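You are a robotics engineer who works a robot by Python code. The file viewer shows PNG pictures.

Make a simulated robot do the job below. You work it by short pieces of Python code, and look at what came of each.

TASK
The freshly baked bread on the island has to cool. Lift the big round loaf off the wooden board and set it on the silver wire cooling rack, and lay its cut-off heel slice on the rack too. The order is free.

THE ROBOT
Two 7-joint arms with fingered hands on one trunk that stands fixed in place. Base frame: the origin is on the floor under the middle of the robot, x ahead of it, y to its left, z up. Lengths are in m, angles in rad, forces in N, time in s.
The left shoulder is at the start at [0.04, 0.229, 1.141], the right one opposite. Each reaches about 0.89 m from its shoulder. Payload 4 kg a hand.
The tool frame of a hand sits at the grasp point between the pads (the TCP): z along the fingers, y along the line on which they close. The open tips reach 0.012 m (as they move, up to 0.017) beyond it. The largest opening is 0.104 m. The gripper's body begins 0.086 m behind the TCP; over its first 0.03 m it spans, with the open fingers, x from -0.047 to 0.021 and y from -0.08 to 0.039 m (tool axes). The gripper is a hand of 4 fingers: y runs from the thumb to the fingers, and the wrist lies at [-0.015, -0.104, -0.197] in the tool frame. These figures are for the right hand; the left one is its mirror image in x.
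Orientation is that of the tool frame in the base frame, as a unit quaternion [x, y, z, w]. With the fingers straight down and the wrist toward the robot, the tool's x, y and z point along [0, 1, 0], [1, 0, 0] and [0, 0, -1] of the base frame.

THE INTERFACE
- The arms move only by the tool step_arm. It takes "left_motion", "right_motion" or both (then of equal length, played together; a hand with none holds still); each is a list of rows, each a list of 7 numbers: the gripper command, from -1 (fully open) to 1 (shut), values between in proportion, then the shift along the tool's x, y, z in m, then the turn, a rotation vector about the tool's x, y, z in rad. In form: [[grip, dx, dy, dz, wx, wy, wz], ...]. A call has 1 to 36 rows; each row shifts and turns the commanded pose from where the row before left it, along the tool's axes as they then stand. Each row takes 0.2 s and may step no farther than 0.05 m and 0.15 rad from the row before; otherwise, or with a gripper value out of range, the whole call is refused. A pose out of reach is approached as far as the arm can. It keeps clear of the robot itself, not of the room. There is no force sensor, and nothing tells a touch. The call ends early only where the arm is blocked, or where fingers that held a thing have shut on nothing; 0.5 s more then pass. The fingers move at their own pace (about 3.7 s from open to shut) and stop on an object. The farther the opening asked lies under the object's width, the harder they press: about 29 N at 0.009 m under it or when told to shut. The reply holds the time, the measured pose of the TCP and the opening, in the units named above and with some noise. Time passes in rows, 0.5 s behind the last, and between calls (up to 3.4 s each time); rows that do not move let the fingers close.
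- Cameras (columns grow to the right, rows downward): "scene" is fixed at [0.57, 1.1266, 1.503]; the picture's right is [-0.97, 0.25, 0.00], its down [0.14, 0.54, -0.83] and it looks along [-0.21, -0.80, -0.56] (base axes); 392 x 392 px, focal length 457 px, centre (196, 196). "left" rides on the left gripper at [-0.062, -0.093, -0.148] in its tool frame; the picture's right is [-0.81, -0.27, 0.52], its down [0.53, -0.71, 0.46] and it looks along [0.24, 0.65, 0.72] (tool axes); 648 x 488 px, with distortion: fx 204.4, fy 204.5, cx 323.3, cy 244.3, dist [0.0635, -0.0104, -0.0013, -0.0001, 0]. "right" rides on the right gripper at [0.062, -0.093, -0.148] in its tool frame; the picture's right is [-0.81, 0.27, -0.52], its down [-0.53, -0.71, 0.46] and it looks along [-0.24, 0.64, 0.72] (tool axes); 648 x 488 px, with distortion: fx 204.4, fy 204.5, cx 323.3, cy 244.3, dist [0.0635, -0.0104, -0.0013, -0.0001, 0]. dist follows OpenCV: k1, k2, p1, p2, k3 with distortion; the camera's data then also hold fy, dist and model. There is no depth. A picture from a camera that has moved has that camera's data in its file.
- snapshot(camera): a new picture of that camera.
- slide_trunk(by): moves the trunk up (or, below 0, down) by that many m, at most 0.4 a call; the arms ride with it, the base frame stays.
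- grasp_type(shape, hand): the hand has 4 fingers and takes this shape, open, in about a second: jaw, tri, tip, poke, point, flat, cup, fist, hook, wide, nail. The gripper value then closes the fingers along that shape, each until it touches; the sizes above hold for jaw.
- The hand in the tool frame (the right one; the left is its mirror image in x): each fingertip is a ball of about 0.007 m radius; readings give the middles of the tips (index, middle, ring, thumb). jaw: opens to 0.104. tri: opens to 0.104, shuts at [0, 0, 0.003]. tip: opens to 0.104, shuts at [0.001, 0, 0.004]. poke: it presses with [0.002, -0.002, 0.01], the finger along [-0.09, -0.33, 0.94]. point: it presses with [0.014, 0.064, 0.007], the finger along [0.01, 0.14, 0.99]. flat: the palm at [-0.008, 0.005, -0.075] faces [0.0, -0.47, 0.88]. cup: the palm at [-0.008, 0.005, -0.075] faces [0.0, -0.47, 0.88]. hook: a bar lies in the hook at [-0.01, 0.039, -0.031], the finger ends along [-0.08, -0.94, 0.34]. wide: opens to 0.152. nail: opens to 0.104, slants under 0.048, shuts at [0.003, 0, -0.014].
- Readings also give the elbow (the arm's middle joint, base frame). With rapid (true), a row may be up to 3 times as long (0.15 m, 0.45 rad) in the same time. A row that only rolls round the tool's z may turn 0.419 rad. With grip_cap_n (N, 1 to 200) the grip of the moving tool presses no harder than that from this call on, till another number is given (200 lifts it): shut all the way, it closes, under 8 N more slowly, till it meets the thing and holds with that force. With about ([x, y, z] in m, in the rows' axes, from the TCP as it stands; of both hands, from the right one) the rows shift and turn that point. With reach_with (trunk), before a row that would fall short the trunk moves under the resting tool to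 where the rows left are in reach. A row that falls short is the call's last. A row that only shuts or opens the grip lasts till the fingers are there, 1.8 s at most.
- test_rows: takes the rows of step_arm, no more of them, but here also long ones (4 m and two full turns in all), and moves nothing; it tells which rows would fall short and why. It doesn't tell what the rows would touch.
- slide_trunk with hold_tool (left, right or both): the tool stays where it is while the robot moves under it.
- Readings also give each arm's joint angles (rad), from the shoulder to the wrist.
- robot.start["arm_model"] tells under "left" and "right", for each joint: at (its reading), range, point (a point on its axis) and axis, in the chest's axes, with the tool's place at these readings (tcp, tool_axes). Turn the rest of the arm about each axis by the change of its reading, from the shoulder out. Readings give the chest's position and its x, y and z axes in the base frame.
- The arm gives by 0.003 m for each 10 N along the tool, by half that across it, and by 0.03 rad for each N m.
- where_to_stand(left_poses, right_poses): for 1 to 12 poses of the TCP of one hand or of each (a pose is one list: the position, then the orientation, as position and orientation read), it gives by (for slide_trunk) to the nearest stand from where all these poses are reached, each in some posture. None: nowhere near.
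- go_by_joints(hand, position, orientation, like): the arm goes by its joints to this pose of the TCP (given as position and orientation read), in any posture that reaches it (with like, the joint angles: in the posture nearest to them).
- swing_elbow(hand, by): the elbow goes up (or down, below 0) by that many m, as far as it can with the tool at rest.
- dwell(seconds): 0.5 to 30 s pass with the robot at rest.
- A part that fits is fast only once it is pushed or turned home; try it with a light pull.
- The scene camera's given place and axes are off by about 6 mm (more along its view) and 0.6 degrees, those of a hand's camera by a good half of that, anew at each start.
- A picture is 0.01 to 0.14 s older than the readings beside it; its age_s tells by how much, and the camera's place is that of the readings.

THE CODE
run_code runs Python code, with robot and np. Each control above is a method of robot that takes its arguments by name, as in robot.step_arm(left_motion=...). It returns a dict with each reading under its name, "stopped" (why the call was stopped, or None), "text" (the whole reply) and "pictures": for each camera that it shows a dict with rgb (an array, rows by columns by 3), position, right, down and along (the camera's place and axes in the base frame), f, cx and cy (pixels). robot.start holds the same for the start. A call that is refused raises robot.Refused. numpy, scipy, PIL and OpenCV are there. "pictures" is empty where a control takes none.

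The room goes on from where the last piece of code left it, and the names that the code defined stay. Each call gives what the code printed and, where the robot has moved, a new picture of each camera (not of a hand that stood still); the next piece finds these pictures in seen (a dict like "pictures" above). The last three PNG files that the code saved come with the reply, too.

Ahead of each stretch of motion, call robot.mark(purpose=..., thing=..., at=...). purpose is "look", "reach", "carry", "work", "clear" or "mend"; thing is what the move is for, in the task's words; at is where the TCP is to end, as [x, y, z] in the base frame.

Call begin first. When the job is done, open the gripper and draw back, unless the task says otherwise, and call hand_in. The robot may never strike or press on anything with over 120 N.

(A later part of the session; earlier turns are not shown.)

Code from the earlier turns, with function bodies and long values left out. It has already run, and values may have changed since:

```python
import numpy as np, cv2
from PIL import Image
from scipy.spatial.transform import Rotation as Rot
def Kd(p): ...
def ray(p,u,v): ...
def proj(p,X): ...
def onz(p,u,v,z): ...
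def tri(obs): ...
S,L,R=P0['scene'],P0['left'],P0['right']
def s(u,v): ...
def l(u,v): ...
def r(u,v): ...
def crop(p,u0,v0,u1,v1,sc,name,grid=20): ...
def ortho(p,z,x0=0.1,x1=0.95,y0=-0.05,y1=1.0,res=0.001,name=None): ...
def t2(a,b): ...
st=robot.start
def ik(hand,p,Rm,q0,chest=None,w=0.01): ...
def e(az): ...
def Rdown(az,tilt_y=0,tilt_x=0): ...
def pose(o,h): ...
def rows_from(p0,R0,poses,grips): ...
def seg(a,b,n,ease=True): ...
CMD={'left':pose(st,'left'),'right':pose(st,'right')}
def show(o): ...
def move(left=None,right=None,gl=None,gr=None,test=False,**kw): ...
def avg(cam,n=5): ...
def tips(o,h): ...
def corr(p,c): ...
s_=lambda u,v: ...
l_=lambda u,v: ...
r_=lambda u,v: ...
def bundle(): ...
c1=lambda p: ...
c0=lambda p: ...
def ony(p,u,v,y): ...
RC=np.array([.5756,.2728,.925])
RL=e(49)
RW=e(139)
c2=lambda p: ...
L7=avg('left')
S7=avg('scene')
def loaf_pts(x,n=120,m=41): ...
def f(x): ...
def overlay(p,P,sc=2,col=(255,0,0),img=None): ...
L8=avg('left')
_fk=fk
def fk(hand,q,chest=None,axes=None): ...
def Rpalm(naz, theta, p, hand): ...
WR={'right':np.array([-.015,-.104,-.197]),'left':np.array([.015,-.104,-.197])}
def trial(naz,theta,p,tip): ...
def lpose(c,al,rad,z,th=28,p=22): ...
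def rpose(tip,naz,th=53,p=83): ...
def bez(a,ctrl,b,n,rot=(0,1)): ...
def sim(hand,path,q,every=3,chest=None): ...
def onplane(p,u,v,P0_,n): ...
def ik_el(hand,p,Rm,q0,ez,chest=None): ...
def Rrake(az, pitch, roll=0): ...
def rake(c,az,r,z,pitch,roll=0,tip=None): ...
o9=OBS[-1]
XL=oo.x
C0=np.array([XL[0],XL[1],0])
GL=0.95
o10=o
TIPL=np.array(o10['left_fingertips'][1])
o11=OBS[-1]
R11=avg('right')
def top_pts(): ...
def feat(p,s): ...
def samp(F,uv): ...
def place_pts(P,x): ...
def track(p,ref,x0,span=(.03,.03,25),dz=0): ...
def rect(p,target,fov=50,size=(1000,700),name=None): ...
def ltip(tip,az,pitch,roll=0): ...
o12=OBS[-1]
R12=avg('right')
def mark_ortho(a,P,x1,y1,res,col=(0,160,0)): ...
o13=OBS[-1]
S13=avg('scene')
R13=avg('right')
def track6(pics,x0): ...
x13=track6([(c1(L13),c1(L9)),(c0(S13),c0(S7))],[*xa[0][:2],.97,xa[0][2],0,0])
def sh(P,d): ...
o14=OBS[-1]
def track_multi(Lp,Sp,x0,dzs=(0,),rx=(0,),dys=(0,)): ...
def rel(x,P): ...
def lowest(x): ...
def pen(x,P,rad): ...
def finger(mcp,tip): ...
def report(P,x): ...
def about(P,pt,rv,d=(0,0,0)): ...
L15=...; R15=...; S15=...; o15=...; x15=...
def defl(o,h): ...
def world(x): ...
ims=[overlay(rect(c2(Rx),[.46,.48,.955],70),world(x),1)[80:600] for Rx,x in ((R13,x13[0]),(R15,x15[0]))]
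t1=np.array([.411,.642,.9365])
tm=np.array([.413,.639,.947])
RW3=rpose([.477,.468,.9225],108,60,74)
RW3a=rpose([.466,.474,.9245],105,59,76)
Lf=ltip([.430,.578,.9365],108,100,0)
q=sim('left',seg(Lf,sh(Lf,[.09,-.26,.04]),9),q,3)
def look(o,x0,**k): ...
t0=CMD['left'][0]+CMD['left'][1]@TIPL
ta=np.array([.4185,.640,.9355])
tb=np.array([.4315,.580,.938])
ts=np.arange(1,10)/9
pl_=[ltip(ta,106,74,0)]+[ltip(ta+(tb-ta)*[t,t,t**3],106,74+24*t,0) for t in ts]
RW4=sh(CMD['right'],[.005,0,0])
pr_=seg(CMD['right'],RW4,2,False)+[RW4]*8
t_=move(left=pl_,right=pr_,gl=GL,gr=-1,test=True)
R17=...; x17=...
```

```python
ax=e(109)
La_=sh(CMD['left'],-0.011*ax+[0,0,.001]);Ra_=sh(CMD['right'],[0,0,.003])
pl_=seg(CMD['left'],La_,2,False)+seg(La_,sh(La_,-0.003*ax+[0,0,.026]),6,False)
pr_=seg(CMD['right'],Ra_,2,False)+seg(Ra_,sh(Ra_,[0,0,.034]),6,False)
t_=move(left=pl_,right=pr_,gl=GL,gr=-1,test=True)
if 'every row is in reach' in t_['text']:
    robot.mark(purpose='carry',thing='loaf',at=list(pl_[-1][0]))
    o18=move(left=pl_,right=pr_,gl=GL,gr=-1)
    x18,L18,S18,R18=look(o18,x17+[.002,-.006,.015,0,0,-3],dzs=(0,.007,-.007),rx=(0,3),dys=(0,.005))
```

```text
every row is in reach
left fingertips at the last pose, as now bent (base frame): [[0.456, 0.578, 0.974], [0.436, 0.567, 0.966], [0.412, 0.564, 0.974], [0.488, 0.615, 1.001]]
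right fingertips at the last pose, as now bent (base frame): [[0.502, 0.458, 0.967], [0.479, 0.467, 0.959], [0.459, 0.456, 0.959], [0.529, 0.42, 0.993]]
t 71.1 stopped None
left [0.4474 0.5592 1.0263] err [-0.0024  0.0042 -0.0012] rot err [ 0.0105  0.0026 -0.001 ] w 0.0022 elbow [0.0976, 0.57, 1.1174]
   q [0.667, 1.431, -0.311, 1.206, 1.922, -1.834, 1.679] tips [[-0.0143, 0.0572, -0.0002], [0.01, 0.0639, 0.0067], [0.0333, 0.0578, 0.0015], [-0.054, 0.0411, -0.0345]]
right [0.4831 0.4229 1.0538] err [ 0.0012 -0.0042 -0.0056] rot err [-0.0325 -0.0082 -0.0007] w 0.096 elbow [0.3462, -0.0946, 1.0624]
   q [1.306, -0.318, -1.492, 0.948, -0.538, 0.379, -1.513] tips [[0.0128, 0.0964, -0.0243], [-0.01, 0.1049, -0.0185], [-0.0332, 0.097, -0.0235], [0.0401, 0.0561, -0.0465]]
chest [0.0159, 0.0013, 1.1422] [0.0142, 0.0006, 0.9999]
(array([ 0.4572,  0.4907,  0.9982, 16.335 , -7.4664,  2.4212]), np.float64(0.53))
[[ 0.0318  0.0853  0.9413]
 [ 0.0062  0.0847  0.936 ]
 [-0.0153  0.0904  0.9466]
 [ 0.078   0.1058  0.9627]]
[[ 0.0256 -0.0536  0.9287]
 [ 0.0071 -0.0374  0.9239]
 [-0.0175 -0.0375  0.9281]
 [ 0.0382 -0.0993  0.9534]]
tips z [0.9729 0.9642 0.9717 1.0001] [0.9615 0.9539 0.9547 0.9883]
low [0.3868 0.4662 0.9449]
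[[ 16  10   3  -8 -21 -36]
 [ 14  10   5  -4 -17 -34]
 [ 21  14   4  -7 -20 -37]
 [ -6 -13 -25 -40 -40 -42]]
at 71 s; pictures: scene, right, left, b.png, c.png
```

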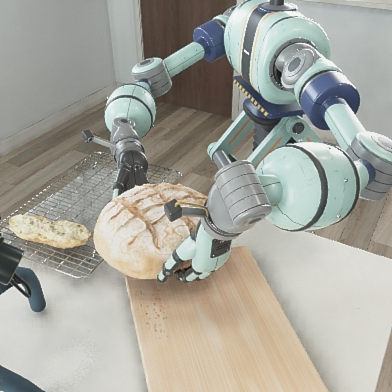

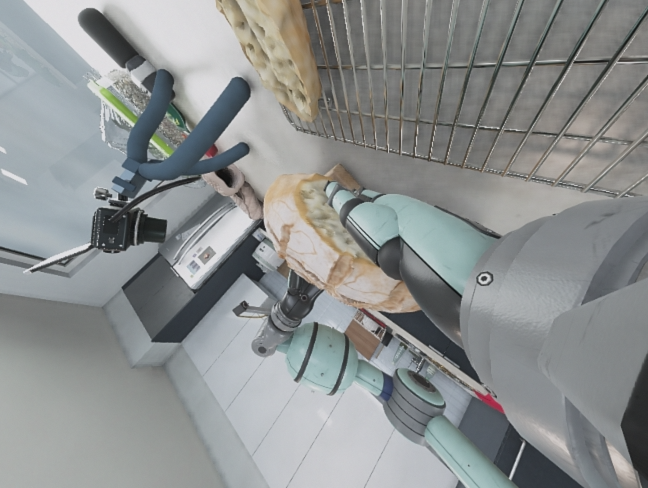

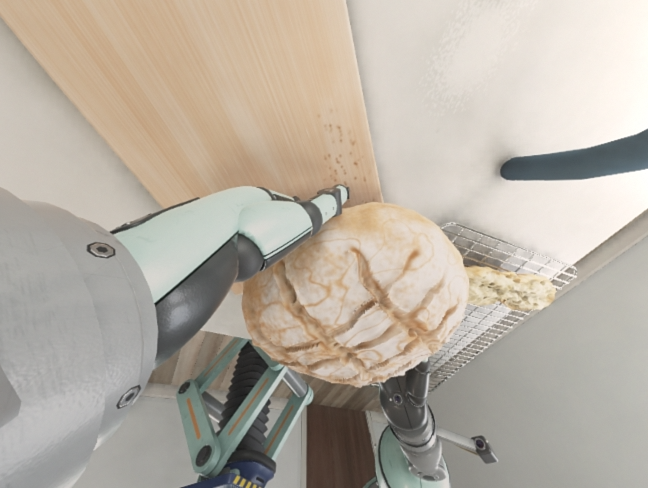

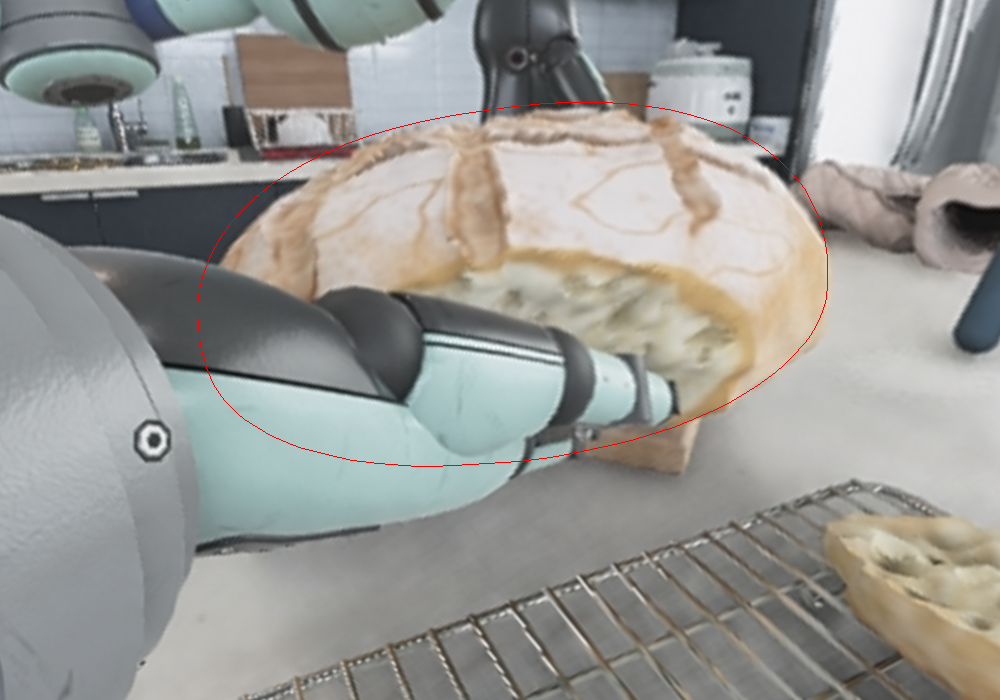

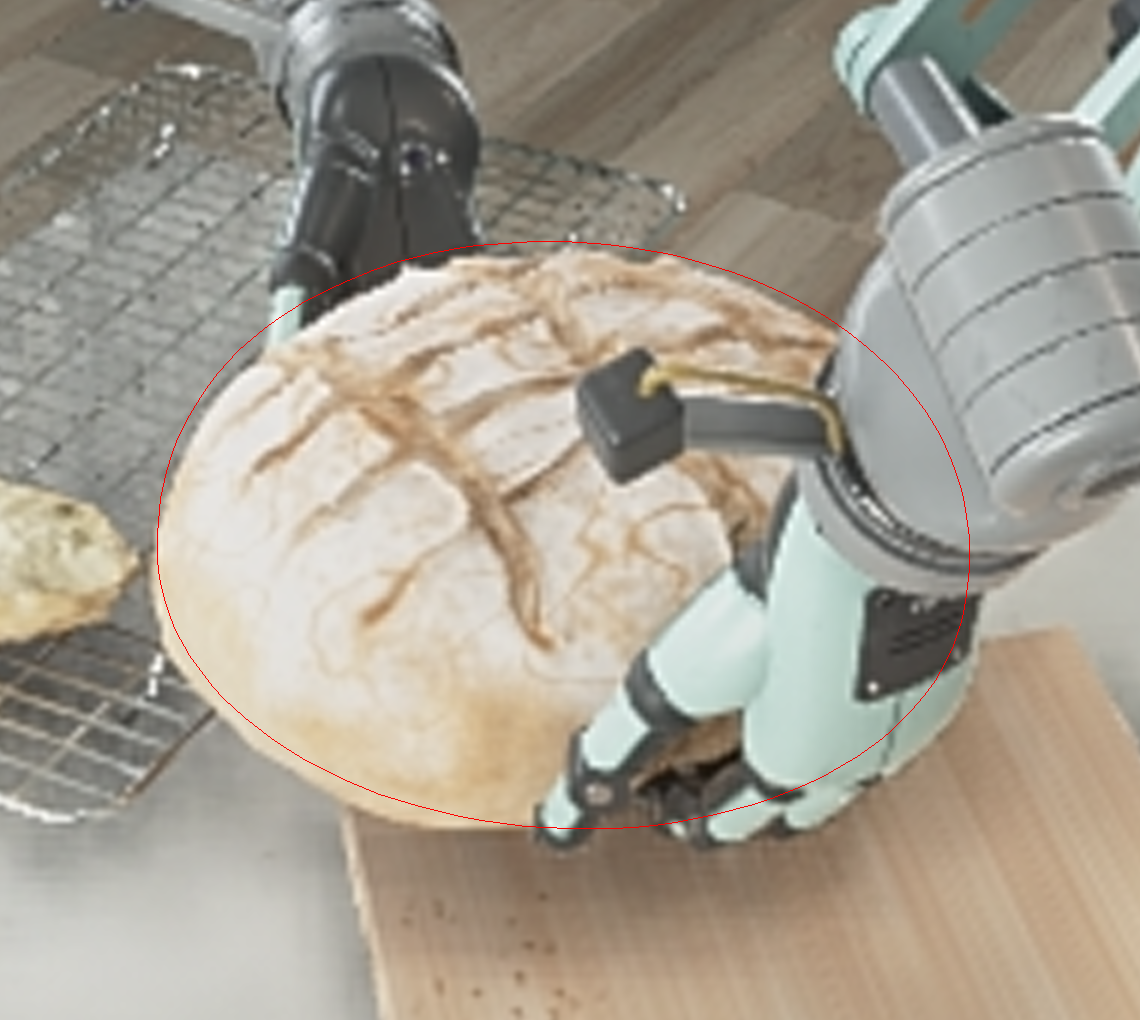

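```python
def patch(p,z,c,half=.035):
    g=np.arange(-half,half,.0005);X,Y=np.meshgrid(g+c[0],g+c[1]);uv=proj(p,np.stack([X.ravel(),Y.ravel(),np.full(X.size,z)],1)).astype(np.float32)-.5
    a=cv2.remap(p['rgb'].mean(2).astype(np.float32),uv[:,0].reshape(X.shape),uv[:,1].reshape(X.shape),cv2.INTER_LINEAR)
    a=np.abs(cv2.GaussianBlur(a,(0,0),1)-cv2.GaussianBlur(a,(0,0),8));a=cv2.GaussianBlur(a,(0,0),2);return (a-a.mean())/a.std()
zs=np.arange(.916,.938,.001)
for pa,pb,c in ((c2(R17),c2(R11),(.57,.355)),(c2(R18),c2(R12),(.57,.355)),(c2(R18),c1(L7),(.58,.35)),(c1(L15),c1(L7),(.56,.385))):
    sc=[(patch(pa,z,c)*patch(pb,z,c)).mean() for z in zs];print(zs[np.argmax(sc)],np.round(max(sc),2))
SL=np.array([onz(c1(L8),uu,vv,.957) for uu,vv in [(289,371),(286,350),(305,373),(325,361),(345,345),(358,316),(385,311),(410,290),(427,258)]]);print(SL,(SL-RC)@RL)
c_now=x18[:3].copy();c_tg=RC-0.04*RL;c_tg[2]=c_now[2]+.004
def rigid(P,c_from,c_to,Rm): return (Rm@(P[0]-c_from)+c_to,Rm@P[1])
n=24;ts=np.arange(1,n+1)/n;ts=0.3*ts+0.7*(3*ts**2-2*ts**3)
cm=np.array([.425,.335,c_now[2]+.025]);pl_=[];pr_=[];dm=[]
piv=c_now-[0,0,.03]
for i,t in enumerate(ts):
    c=(1-t)**2*c_now+2*t*(1-t)*cm+t*t*c_tg
    Rm=(Rot.from_euler('z',10*t*t,degrees=True)*Rot.from_rotvec(np.radians(3.5)*min(1,(i+1)/6)*e(110))).as_matrix()
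    pl_.append(rigid(CMD['left'],piv,c-[0,0,.03],Rm));pr_.append(rigid(CMD['right'],piv,c-[0,0,.03],Rm));dm.append(np.linalg.norm((SL-c)[:,:2],axis=1).min())
print(np.round(dm,3))
sim('left',pl_,o18['left_joint angles'],4);sim('right',pr_,o18['right_joint angles'],3)
t_=move(left=pl_,right=pr_,gl=GL,gr=-1,test=True)
```

```text
0.937 0.11
0.916 -0.16
0.916 0.22
0.917 0.08
[[0.5856 0.4198 0.957 ]
 [0.5996 0.4339 0.957 ]
 [0.5928 0.4011 0.957 ]
 [0.6111 0.385  0.957 ]
 [0.6317 0.3708 0.957 ]
 [0.6603 0.3675 0.957 ]
 [0.6734 0.3443 0.957 ]
 [0.6984 0.3286 0.957 ]
 [0.7316 0.322  0.957 ]] [0.1175 0.1374 0.1081 0.108  0.1108 0.1271 0.1182 0.1227 0.1395]
[0.145 0.143 0.141 0.139 0.137 0.136 0.135 0.135 0.135 0.136 0.138 0.138 0.139 0.14  0.141 0.143 0.146 0.147 0.148 0.15  0.151 0.152 0.152 0.152]
3 [ 0.62  1.46 -0.31  1.32  2.   -1.79  1.79] 0.0001 el [0.106 0.57  1.119] bulge [0.289 0.642 1.167] wr [0.398 0.666 1.197] tip [0.418 0.573 0.939]
7 [ 0.56  1.54 -0.33  1.52  2.1  -1.66  1.93] 0.0001 el [0.092 0.573 1.137] bulge [0.286 0.611 1.178] wr [0.399 0.616 1.203] tip [0.415 0.521 0.945]
11 [ 0.58  1.5  -0.32  1.69  2.08 -1.58  2.13] 0.0001 el [0.098 0.572 1.128] bulge [0.295 0.573 1.177] wr [0.405 0.557 1.206] tip [0.424 0.462 0.948]
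15 [ 0.7   1.35 -0.36  1.78  1.94 -1.59  2.36] 0.0001 el [0.133 0.563 1.093] bulge [0.321 0.535 1.163] wr [0.423 0.503 1.204] tip [0.447 0.409 0.947]
19 [ 0.82  1.21 -0.42  1.8   1.82 -1.6   2.52] 0.0 el [0.172 0.546 1.068] bulge [0.351 0.502 1.15 ] wr [0.447 0.461 1.2  ] tip [0.475 0.369 0.942]
23 [ 0.88  1.12 -0.47  1.78  1.75 -1.6   2.59] 0.0 el [0.196 0.534 1.057] bulge [0.372 0.483 1.143] wr [0.464 0.439 1.196] tip [0.495 0.348 0.939]
2 [ 1.31 -0.26 -1.49  1.04 -0.52  0.35 -1.48] 0.0001 el [ 0.369 -0.111  1.055] bulge [0.452 0.074 1.044] wr [0.484 0.185 1.044] tip [0.478 0.447 0.962]
5 [ 1.34 -0.15 -1.52  1.19 -0.5   0.32 -1.42] 0.0001 el [ 0.383 -0.149  1.062] bulge [0.458 0.039 1.052] wr [0.485 0.151 1.05 ] tip [0.475 0.413 0.966]
8 [ 1.35 -0.02 -1.52  1.32 -0.5   0.32 -1.41] 0.0 el [ 0.391 -0.191  1.063] bulge [ 0.465 -0.003  1.055] wr [0.491 0.11  1.054] tip [0.478 0.371 0.97 ]
11 [ 1.34  0.08 -1.5   1.38 -0.49  0.4  -1.42] 0.0 el [ 0.392 -0.227  1.061] bulge [ 0.477 -0.043  1.055] wr [0.509 0.068 1.056] tip [0.489 0.329 0.972]
14 [ 1.33  0.15 -1.45  1.35 -0.47  0.54 -1.46] 0.0001 el [ 0.391 -0.251  1.057] bulge [ 0.494 -0.077  1.053] wr [0.538 0.03  1.055] tip [0.51  0.29  0.971]
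17 [ 1.32  0.17 -1.41  1.24 -0.44  0.72 -1.52] 0.0001 el [ 0.389 -0.258  1.055] bulge [ 0.516 -0.1    1.05 ] wr [ 0.574 -0.     1.053] tip [0.536 0.259 0.969]
20 [ 1.32  0.15 -1.38  1.08 -0.42  0.89 -1.57] 0.0001 el [ 0.39  -0.251  1.056] bulge [ 0.537 -0.112  1.049] wr [ 0.608 -0.021  1.049] tip [0.561 0.236 0.965]
23 [ 1.33  0.12 -1.37  0.95 -0.4   1.01 -1.61] 0.0001 el [ 0.392 -0.24   1.059] bulge [ 0.551 -0.115  1.048] wr [ 0.631 -0.032  1.047] tip [0.577 0.224 0.963]
every row is in reach
left fingertips at the last pose, as now bent (base frame): [[0.535, 0.329, 0.977], [0.515, 0.314, 0.97], [0.493, 0.307, 0.979], [0.56, 0.372, 1.001]]
right fingertips at the last pose, as now bent (base frame): [[0.599, 0.219, 0.97], [0.575, 0.223, 0.964], [0.555, 0.209, 0.966], [0.634, 0.186, 0.994]]
at 71 s; pictures: scene
```

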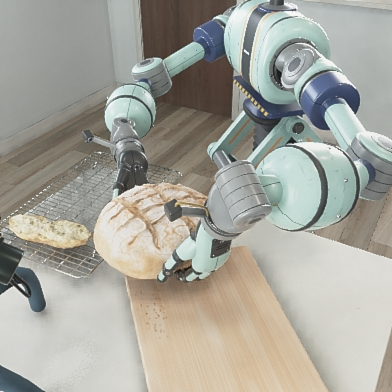

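```python
robot.mark(purpose='carry',thing='loaf',at=list(pl_[-1][0]-[0,0,.03]))
PLc,PRc=pl_,pr_
o19=move(left=PLc[:6],right=PRc[:6],gl=GL,gr=-1)
t=ts[5];c=(1-t)**2*c_now+2*t*(1-t)*cm+t*t*c_tg;print(c)
x19,L19,S19,R19=look(o19,[c[0]+.003,c[1],c[2],16.6,-3,1],dzs=(0,-.005),rx=(0,3),dys=(0,.005))
```

```text
t 72.9 stopped None
left [0.4432 0.5055 1.0319] err [-0.0031  0.0046 -0.0022] rot err [ 0.0112  0.0086 -0.0041] w 0.0009 elbow [0.0839, 0.5727, 1.1305]
   q [0.648, 1.506, -0.389, 1.412, 2.056, -1.745, 1.854] tips [[-0.0143, 0.0572, -0.0002], [0.01, 0.0639, 0.0067], [0.0323, 0.0556, 0.0018], [-0.054, 0.0411, -0.0345]]
right [0.482  0.3678 1.0612] err [ 0.0011 -0.0062 -0.0056] rot err [-0.0262 -0.0061 -0.0051] w 0.096 elbow [0.3701, -0.1577, 1.0724]
   q [1.363, -0.122, -1.548, 1.227, -0.518, 0.3, -1.382] tips [[0.0117, 0.0962, -0.0263], [-0.011, 0.1072, -0.0206], [-0.0339, 0.0979, -0.0242], [0.0401, 0.0561, -0.0465]]
chest [0.016, 0.0019, 1.1402] [0.0144, 0.0009, 0.9999]
[0.4506 0.4354 1.0058]
(array([ 0.4533,  0.4385,  1.0081, 15.9625, -1.3898, -1.4662]), np.float64(0.53))
[[ 0.0303  0.0852  0.9419]
 [ 0.0051  0.0846  0.9351]
 [-0.016   0.0886  0.9465]
 [ 0.0751  0.1054  0.9665]]
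[[ 0.0248 -0.0568  0.9259]
 [ 0.0073 -0.0394  0.9182]
 [-0.0173 -0.0393  0.9228]
 [ 0.0375 -0.1019  0.9509]]
tips z [0.9776 0.9705 0.9815 1.0021] [0.9662 0.9577 0.962  0.9929]
low [0.4042 0.4903 0.9626]
[[ 16  11   4  -6 -19 -35]
 [ 14  11   6  -3 -16 -32]
 [ 20  13   5  -6 -19 -35]
 [ -4 -11 -24 -39 -38 -40]]
at 74 s; pictures: scene, right, left, b.png, c.png
```

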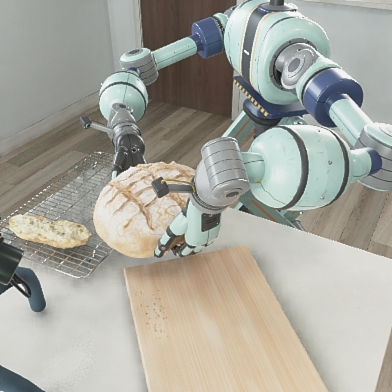

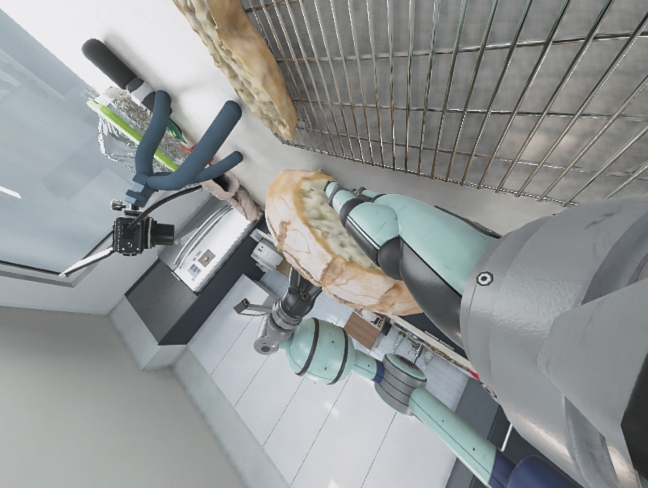

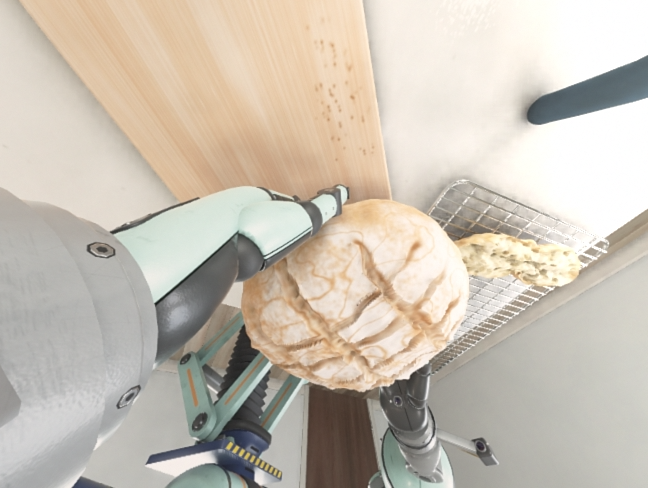

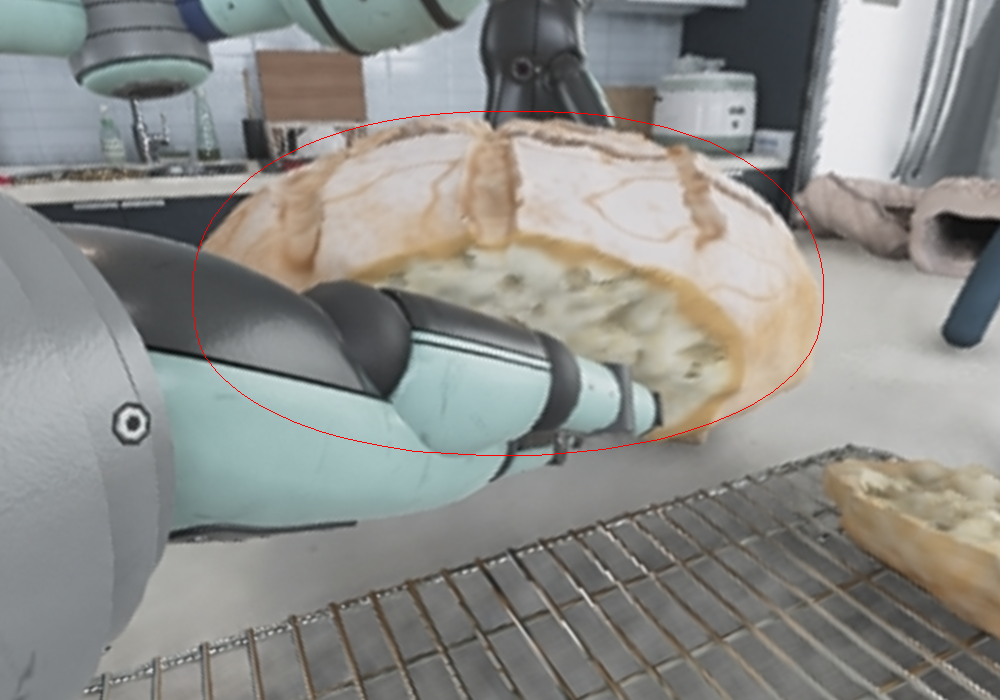

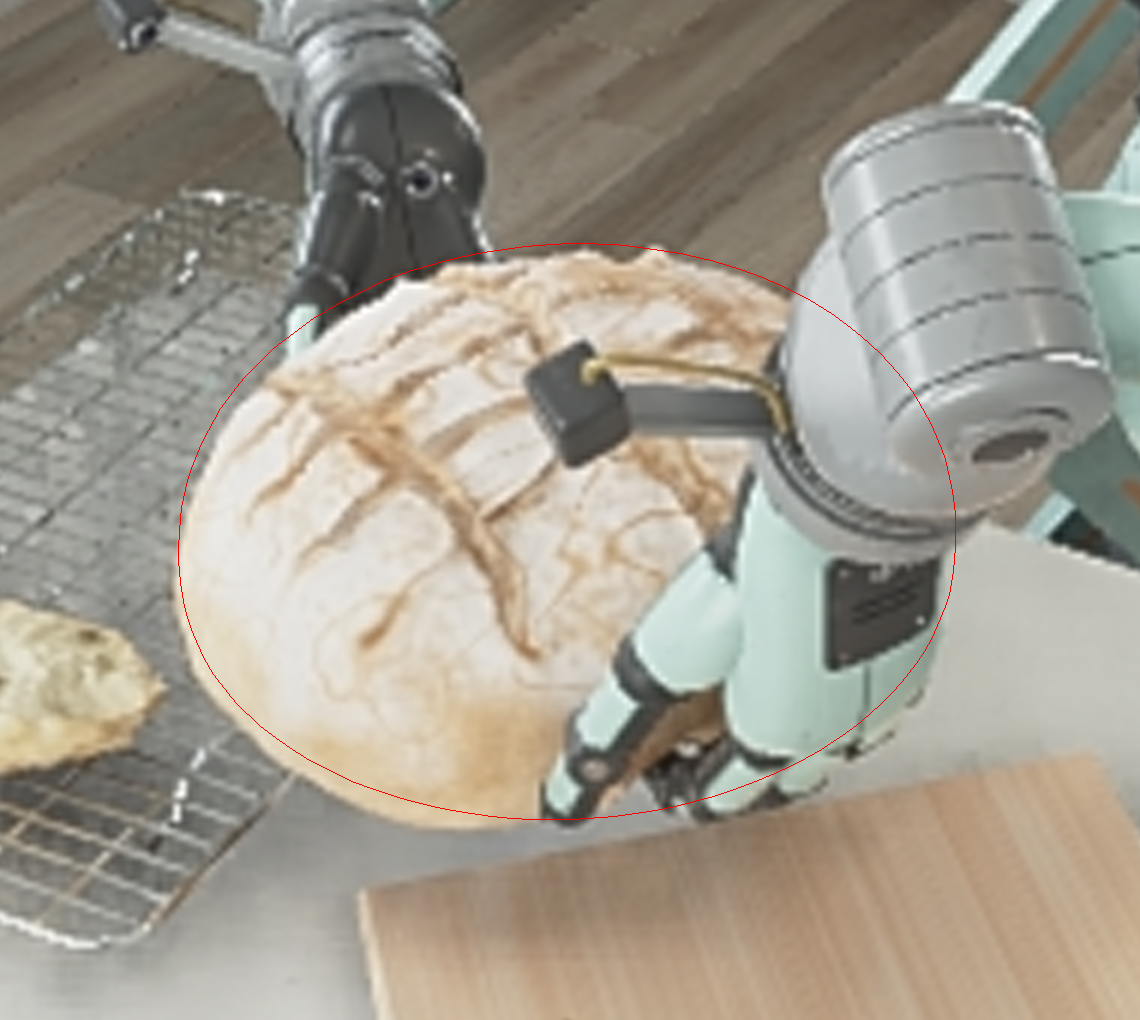

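```python
mid=lambda a,b: seg(a,b,2,False)[0]
pl_=[mid(CMD['left'],PLc[6])]+PLc[6:];pr_=[mid(CMD['right'],PRc[6])]+PRc[6:]
t_=move(left=pl_,right=pr_,gl=GL,gr=-1,test=True)
if 'every row is in reach' in t_['text']:
    o20=move(left=pl_,right=pr_,gl=GL,gr=-1)
    x20,L20,S20,R20=look(o20,[c_tg[0]+.002,c_tg[1]+.003,c_tg[2]+.001,26,-1,-1],dzs=(0,-.005),rx=(0,3),dys=(0,-.005))
    print((x20[:3]-RC)@RL,(x20[:3]-RC)@RW)
```

```text
every row is in reach
left fingertips at the last pose, as now bent (base frame): [[0.535, 0.33, 0.976], [0.515, 0.314, 0.969], [0.495, 0.308, 0.979], [0.56, 0.372, 1.001]]
right fingertips at the last pose, as now bent (base frame): [[0.599, 0.219, 0.97], [0.574, 0.223, 0.964], [0.554, 0.211, 0.97], [0.634, 0.186, 0.994]]
t 77.9 stopped None
left [0.5327 0.3098 1.0277] err [-0.0014  0.0034 -0.0028] rot err [ 0.0151  0.0037 -0.0032] w 0.0023 elbow [0.1807, 0.5372, 1.064]
   q [0.894, 1.138, -0.496, 1.784, 1.752, -1.604, 2.585] tips [[-0.0143, 0.0572, -0.0002], [0.0094, 0.0624, 0.0069], [0.0326, 0.0567, 0.0004], [-0.054, 0.0411, -0.0345]]
right [0.5908 0.1816 1.0596] err [ 0.0012 -0.0055 -0.0036] rot err [-0.0284 -0.009  -0.0038] w 0.0001 elbow [0.3763, -0.2463, 1.0678]
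   q [1.335, 0.138, -1.372, 0.97, -0.428, 1.002, -1.59] tips [[0.0116, 0.097, -0.0249], [-0.0109, 0.1061, -0.0194], [-0.0339, 0.0979, -0.0242], [0.0401, 0.0561, -0.0465]]
chest [0.0161, -0.0001, 1.1402] [0.0146, 0.0004, 0.9999]
(array([ 0.5456,  0.2394,  1.0025, 21.997 , -4.5619, -0.1959]), np.float64(0.47))
[[ 0.034   0.0885  0.9424]
 [ 0.0093  0.0855  0.9379]
 [-0.0125  0.0905  0.9486]
 [ 0.0784  0.1112  0.9653]]
[[ 0.0341 -0.0498  0.9275]
 [ 0.0149 -0.0347  0.9225]
 [-0.0095 -0.0366  0.9269]
 [ 0.0508 -0.0957  0.9512]]
tips z [0.9735 0.9675 0.9765 0.9984] [0.9645 0.9576 0.9604 0.9912]
low [0.4684 0.2415 0.9536]
[[ 15   9   1 -10 -23 -38]
 [ 14  11   5  -5 -18 -35]
 [ 22  15   5  -6 -20 -37]
 [-10 -17 -29 -42 -41 -42]]
-0.044843965637337176 0.0007296683321285443
at 78 s; pictures: scene, right, left, b.png, c.png
```

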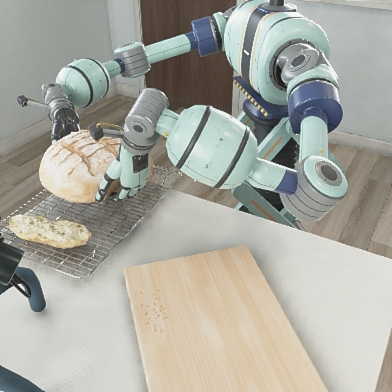

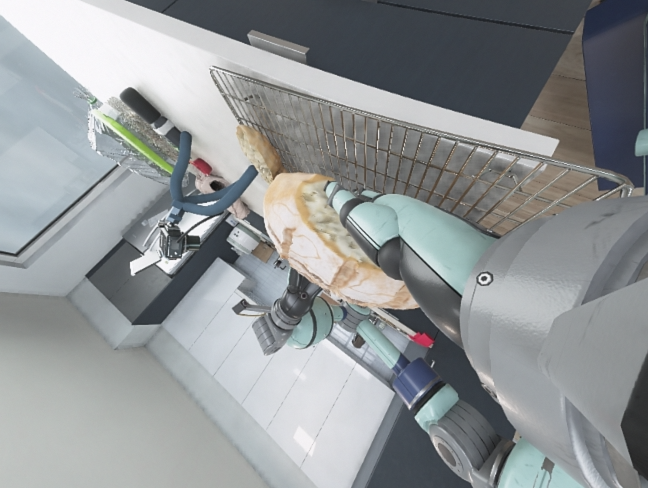

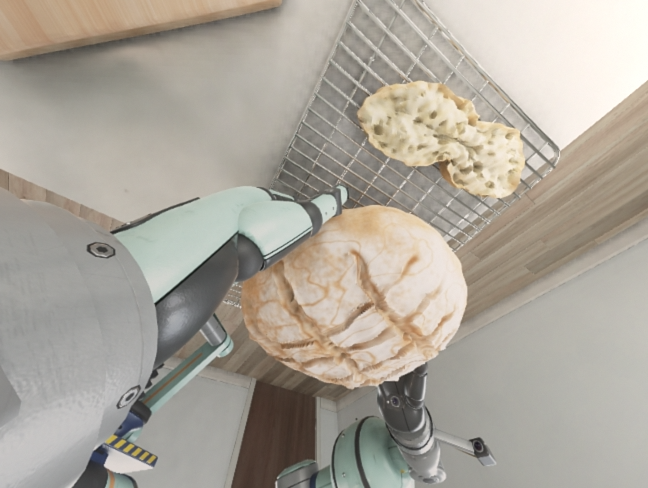

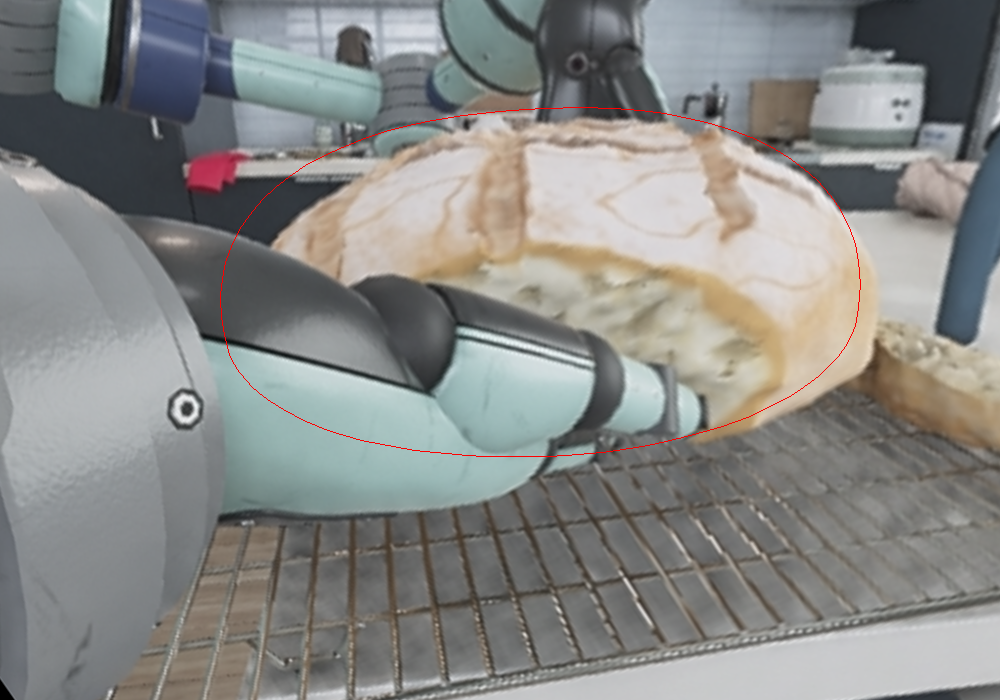

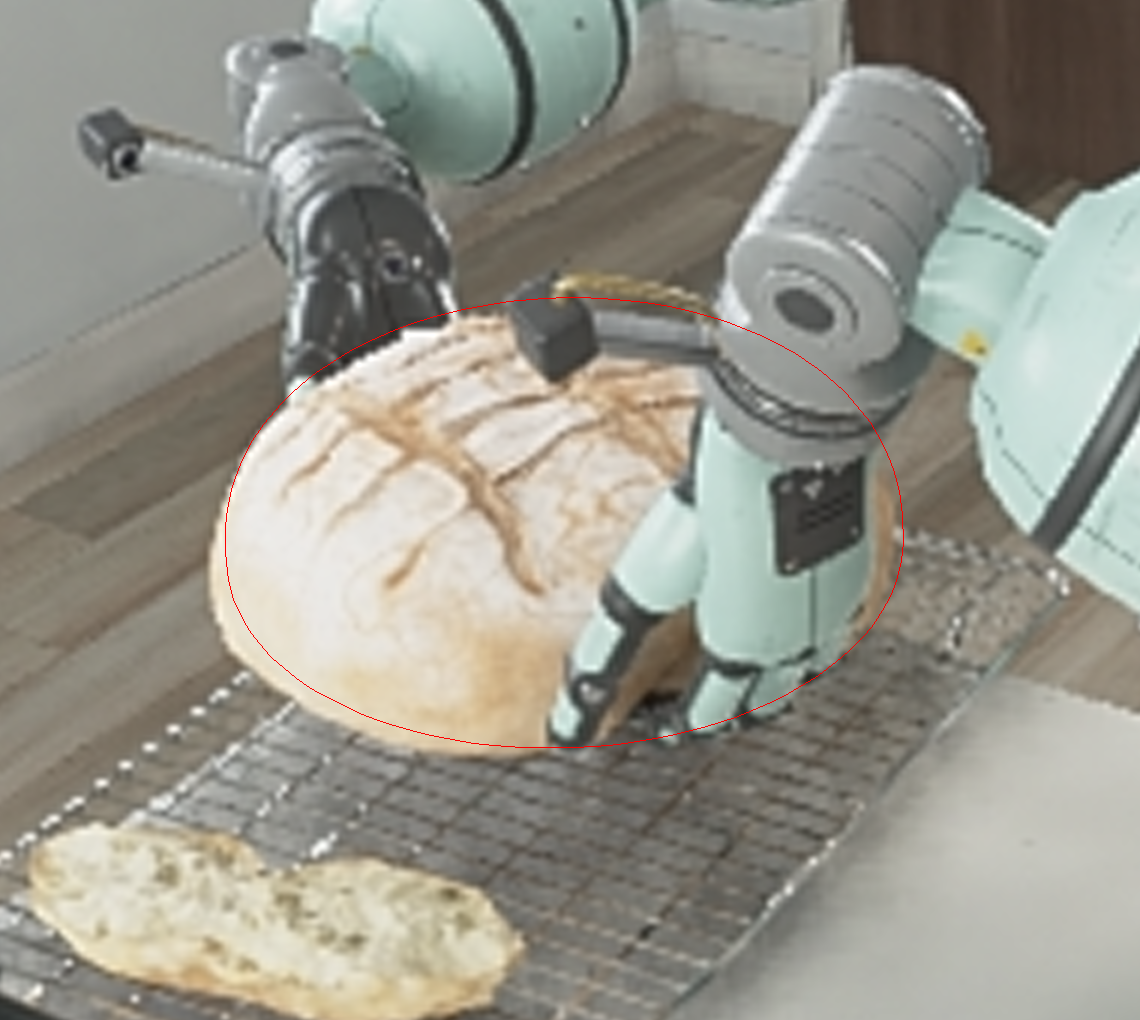

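```python
print(tri([(c2(R20),210.5,68),(c1(L20),558.5,155),(c1(L7),431,216.5)]))
print(tri([(c2(R20),630,181),(c1(L),572.5,144.5),(c2(R),266,300)]))
def rack_outline(z,c=RC,hl=.199,hw=.128):
    cs_=[c+a*hl*RL+b*hw*RW for a,b in ((1,1),(1,-1),(-1,-1),(-1,1),(1,1))]
    P=np.concatenate([np.linspace(a,b,25) for a,b in zip(cs_,cs_[1:])]);P[:,2]=z;return P
def dots(p,P,sc,box,col=(255,0,0)):
    a=cv2.resize(p['rgb'],None,fx=sc,fy=sc,interpolation=cv2.INTER_CUBIC)
    for uv in proj(p,P):
        if not np.isnan(uv[0]): cv2.circle(a,tuple((uv*sc).astype(int).tolist()),2,col,-1)
    return a[box[1]*sc:box[3]*sc,box[0]*sc:box[2]*sc]
Image.fromarray(dots(c2(R20),rack_outline(.926),3,(190,40,648,260))).save('a.png')
Image.fromarray(dots(c1(L20),rack_outline(.926),3,(200,0,600,320))).save('b.png')
Image.fromarray(dots(c2(R17),rack_outline(.926),3,(230,0,648,260))).save('c.png')
```

```text
(array([0.7983, 0.3405, 0.9207]), [0.0028, 0.0027, 0.0026])
(array([0.5434, 0.0468, 0.92  ]), [0.0055, 0.0031, 0.0026])
at 78 s; pictures: a.png, b.png, c.png
```

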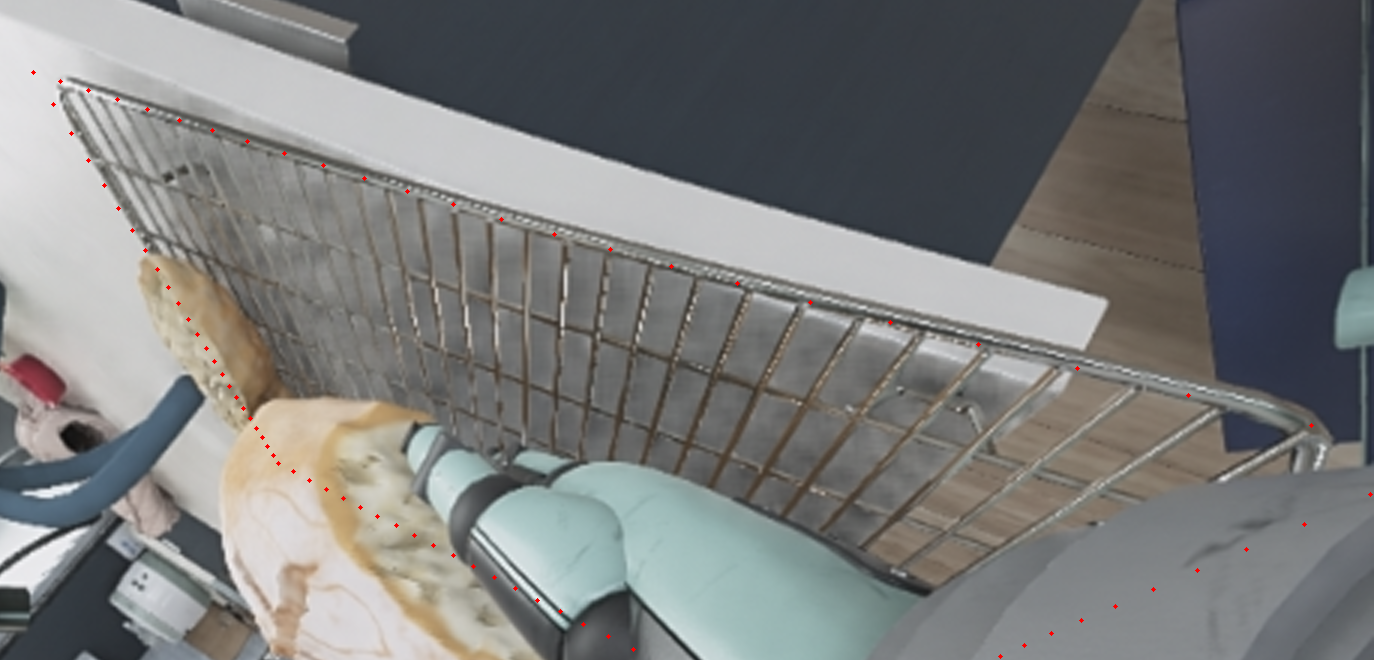

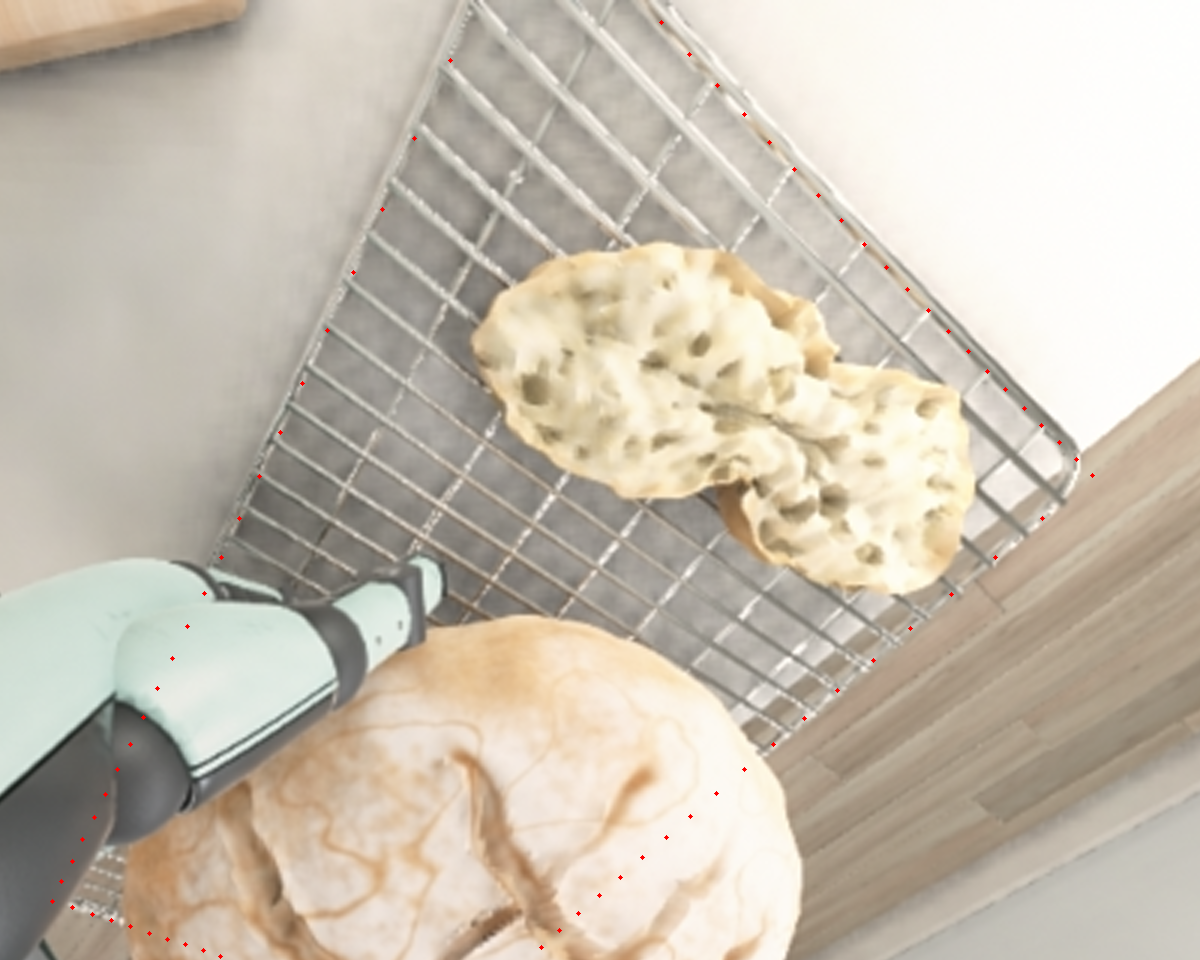

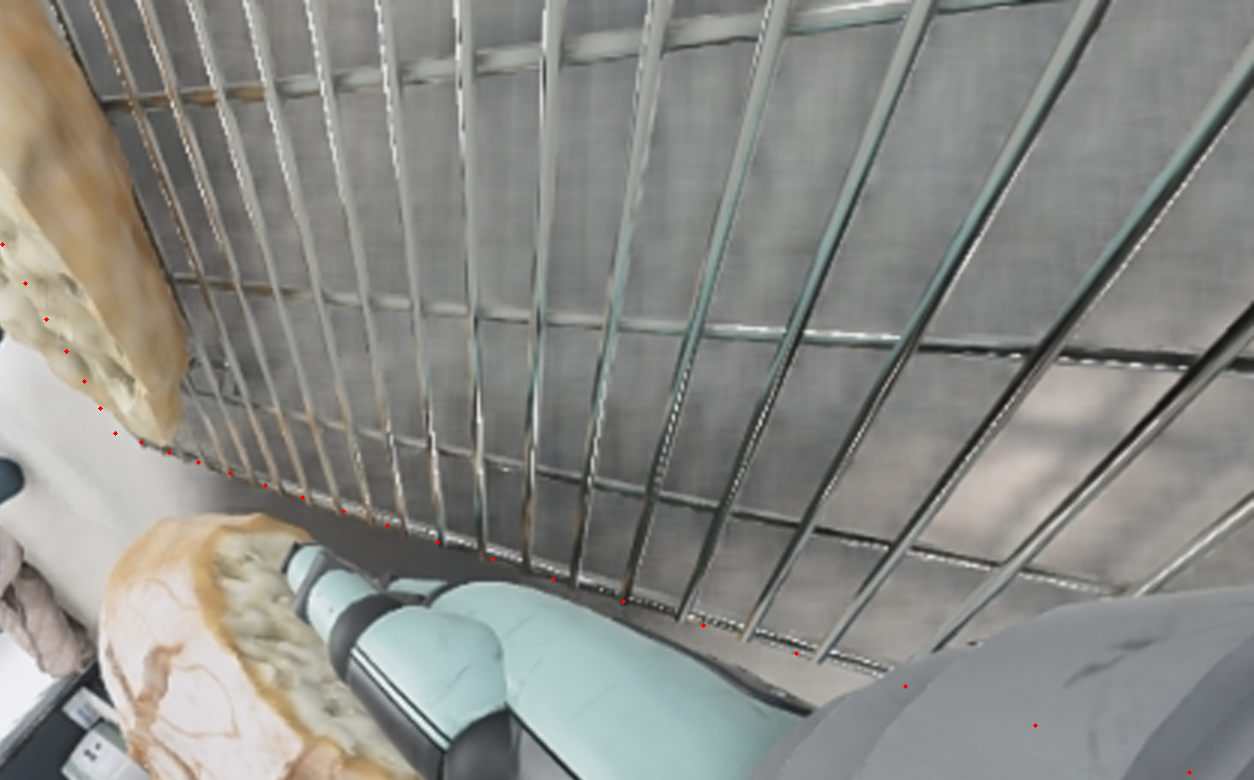

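```python
d=0.004*RL
Ld=sh(CMD['left'],d+[0,0,-.030]);Rd=sh(CMD['right'],d+[0,0,-.0205])
robot.mark(purpose='carry',thing='loaf',at=list(Ld[0]))
o21=move(left=seg(CMD['left'],Ld,6),right=seg(CMD['right'],Rd,6),gl=GL,gr=-1)
zl,zr=tips(o21,'left')[:,2],tips(o21,'right')[:,2];print(zl,zr)
if not o21['stopped'] and .935<zl.min()<.942 and zr.min()>.934:
    tl=Ld[0]+Ld[1]@TIPL
    pl_=[about(Ld,tl,np.radians(12)*t*e(27),0.046*t*e(127)+[0,0,.006*t**3]) for t in (.08,.2,.35,.52,.7,.86,1)]
    print(pl_[-1][0]+pl_[-1][1]@WR['left'],Ld[0]+Ld[1]@WR['left'])
    robot.mark(purpose='clear',thing='loaf',at=list(pl_[-1][0]))
    o22=move(left=pl_,gl=GL)
    x22,L22,S22,R22=look(o22,[.552,.249,.977,24,-2,-4],dzs=(0,.005),rx=(0,-3),dys=(0,.006))
```

```text
t 79.9 stopped None
left [0.536  0.3124 0.9987] err [-0.0007  0.0029 -0.0018] rot err [ 0.0155  0.0021 -0.0021] w 0.0012 elbow [0.1715, 0.5365, 1.0542]
   q [0.826, 1.145, -0.501, 1.777, 1.731, -1.545, 2.536] tips [[-0.013, 0.0573, -0.0007], [0.0086, 0.0627, 0.0069], [0.0331, 0.0559, 0.0014], [-0.054, 0.0411, -0.0345]]
right [0.592  0.1842 1.0404] err [-0.0002 -0.0059 -0.0023] rot err [-0.0258 -0.0069 -0.0048] w 0.096 elbow [0.3759, -0.2377, 1.0583]
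   q [1.304, 0.112, -1.368, 0.918, -0.435, 1.023, -1.627] tips [[0.0123, 0.0971, -0.0267], [-0.0097, 0.1079, -0.0215], [-0.033, 0.0968, -0.0238], [0.0401, 0.0561, -0.0465]]
chest [0.0159, -0.0003, 1.1402] [0.0144, 0.0003, 0.9999]
[0.9447 0.9382 0.9479 0.9695] [0.9444 0.936  0.9425 0.9719]
[0.4616 0.4341 1.1949] [0.4665 0.4421 1.1658]
t 82.1 stopped None
left [0.516  0.335  1.0007] err [ 0.0013 -0.     -0.0013] rot err [-0.0019 -0.0079  0.0022] w 0.0018 elbow [0.1762, 0.5383, 1.0693]
   q [0.925, 1.166, -0.56, 1.805, 1.669, -1.719, 2.601] tips [[-0.0128, 0.057, -0.0002], [0.0086, 0.0627, 0.0069], [0.0325, 0.0558, 0.0022], [-0.054, 0.0411, -0.0345]]
right [0.5899 0.1882 1.0413] err [-0.0023 -0.0019 -0.0014] rot err [-0.0046  0.0014  0.0022] w 0.096 elbow [0.3708, -0.2334, 1.053]
   q [1.295, 0.103, -1.358, 0.916, -0.424, 1.025, -1.634] tips [[0.0112, 0.0951, -0.0247], [-0.0116, 0.1059, -0.0198], [-0.0333, 0.0983, -0.0238], [0.0401, 0.0561, -0.0465]]
chest [0.0158, -0.0003, 1.1402] [0.0143, 0.0003, 0.9999]
(array([ 0.5418,  0.2603,  0.9775, 24.9479, -4.1128, -5.3729]), np.float64(0.59))
[[ 0.0314  0.108   0.9563]
 [ 0.0093  0.108   0.9492]
 [-0.0138  0.1096  0.9594]
 [ 0.0765  0.121   0.9867]]
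[[ 0.0279 -0.0611  0.9333]
 [ 0.0098 -0.0439  0.9271]
 [-0.0133 -0.0444  0.93  ]
 [ 0.0416 -0.1092  0.9516]]
tips z [0.9516 0.9443 0.9539 0.9807] [0.9485 0.9402 0.9429 0.9724]
low [0.4969 0.3191 0.9259]
[[ 11  -4 -14 -25 -37 -53]
 [ 12  -1 -11 -22 -34 -50]
 [ 13  -3 -13 -24 -37 -53]
 [-21 -28 -39 -53 -54 -56]]
at 82 s; pictures: scene, right, left, b.png, c.png
```

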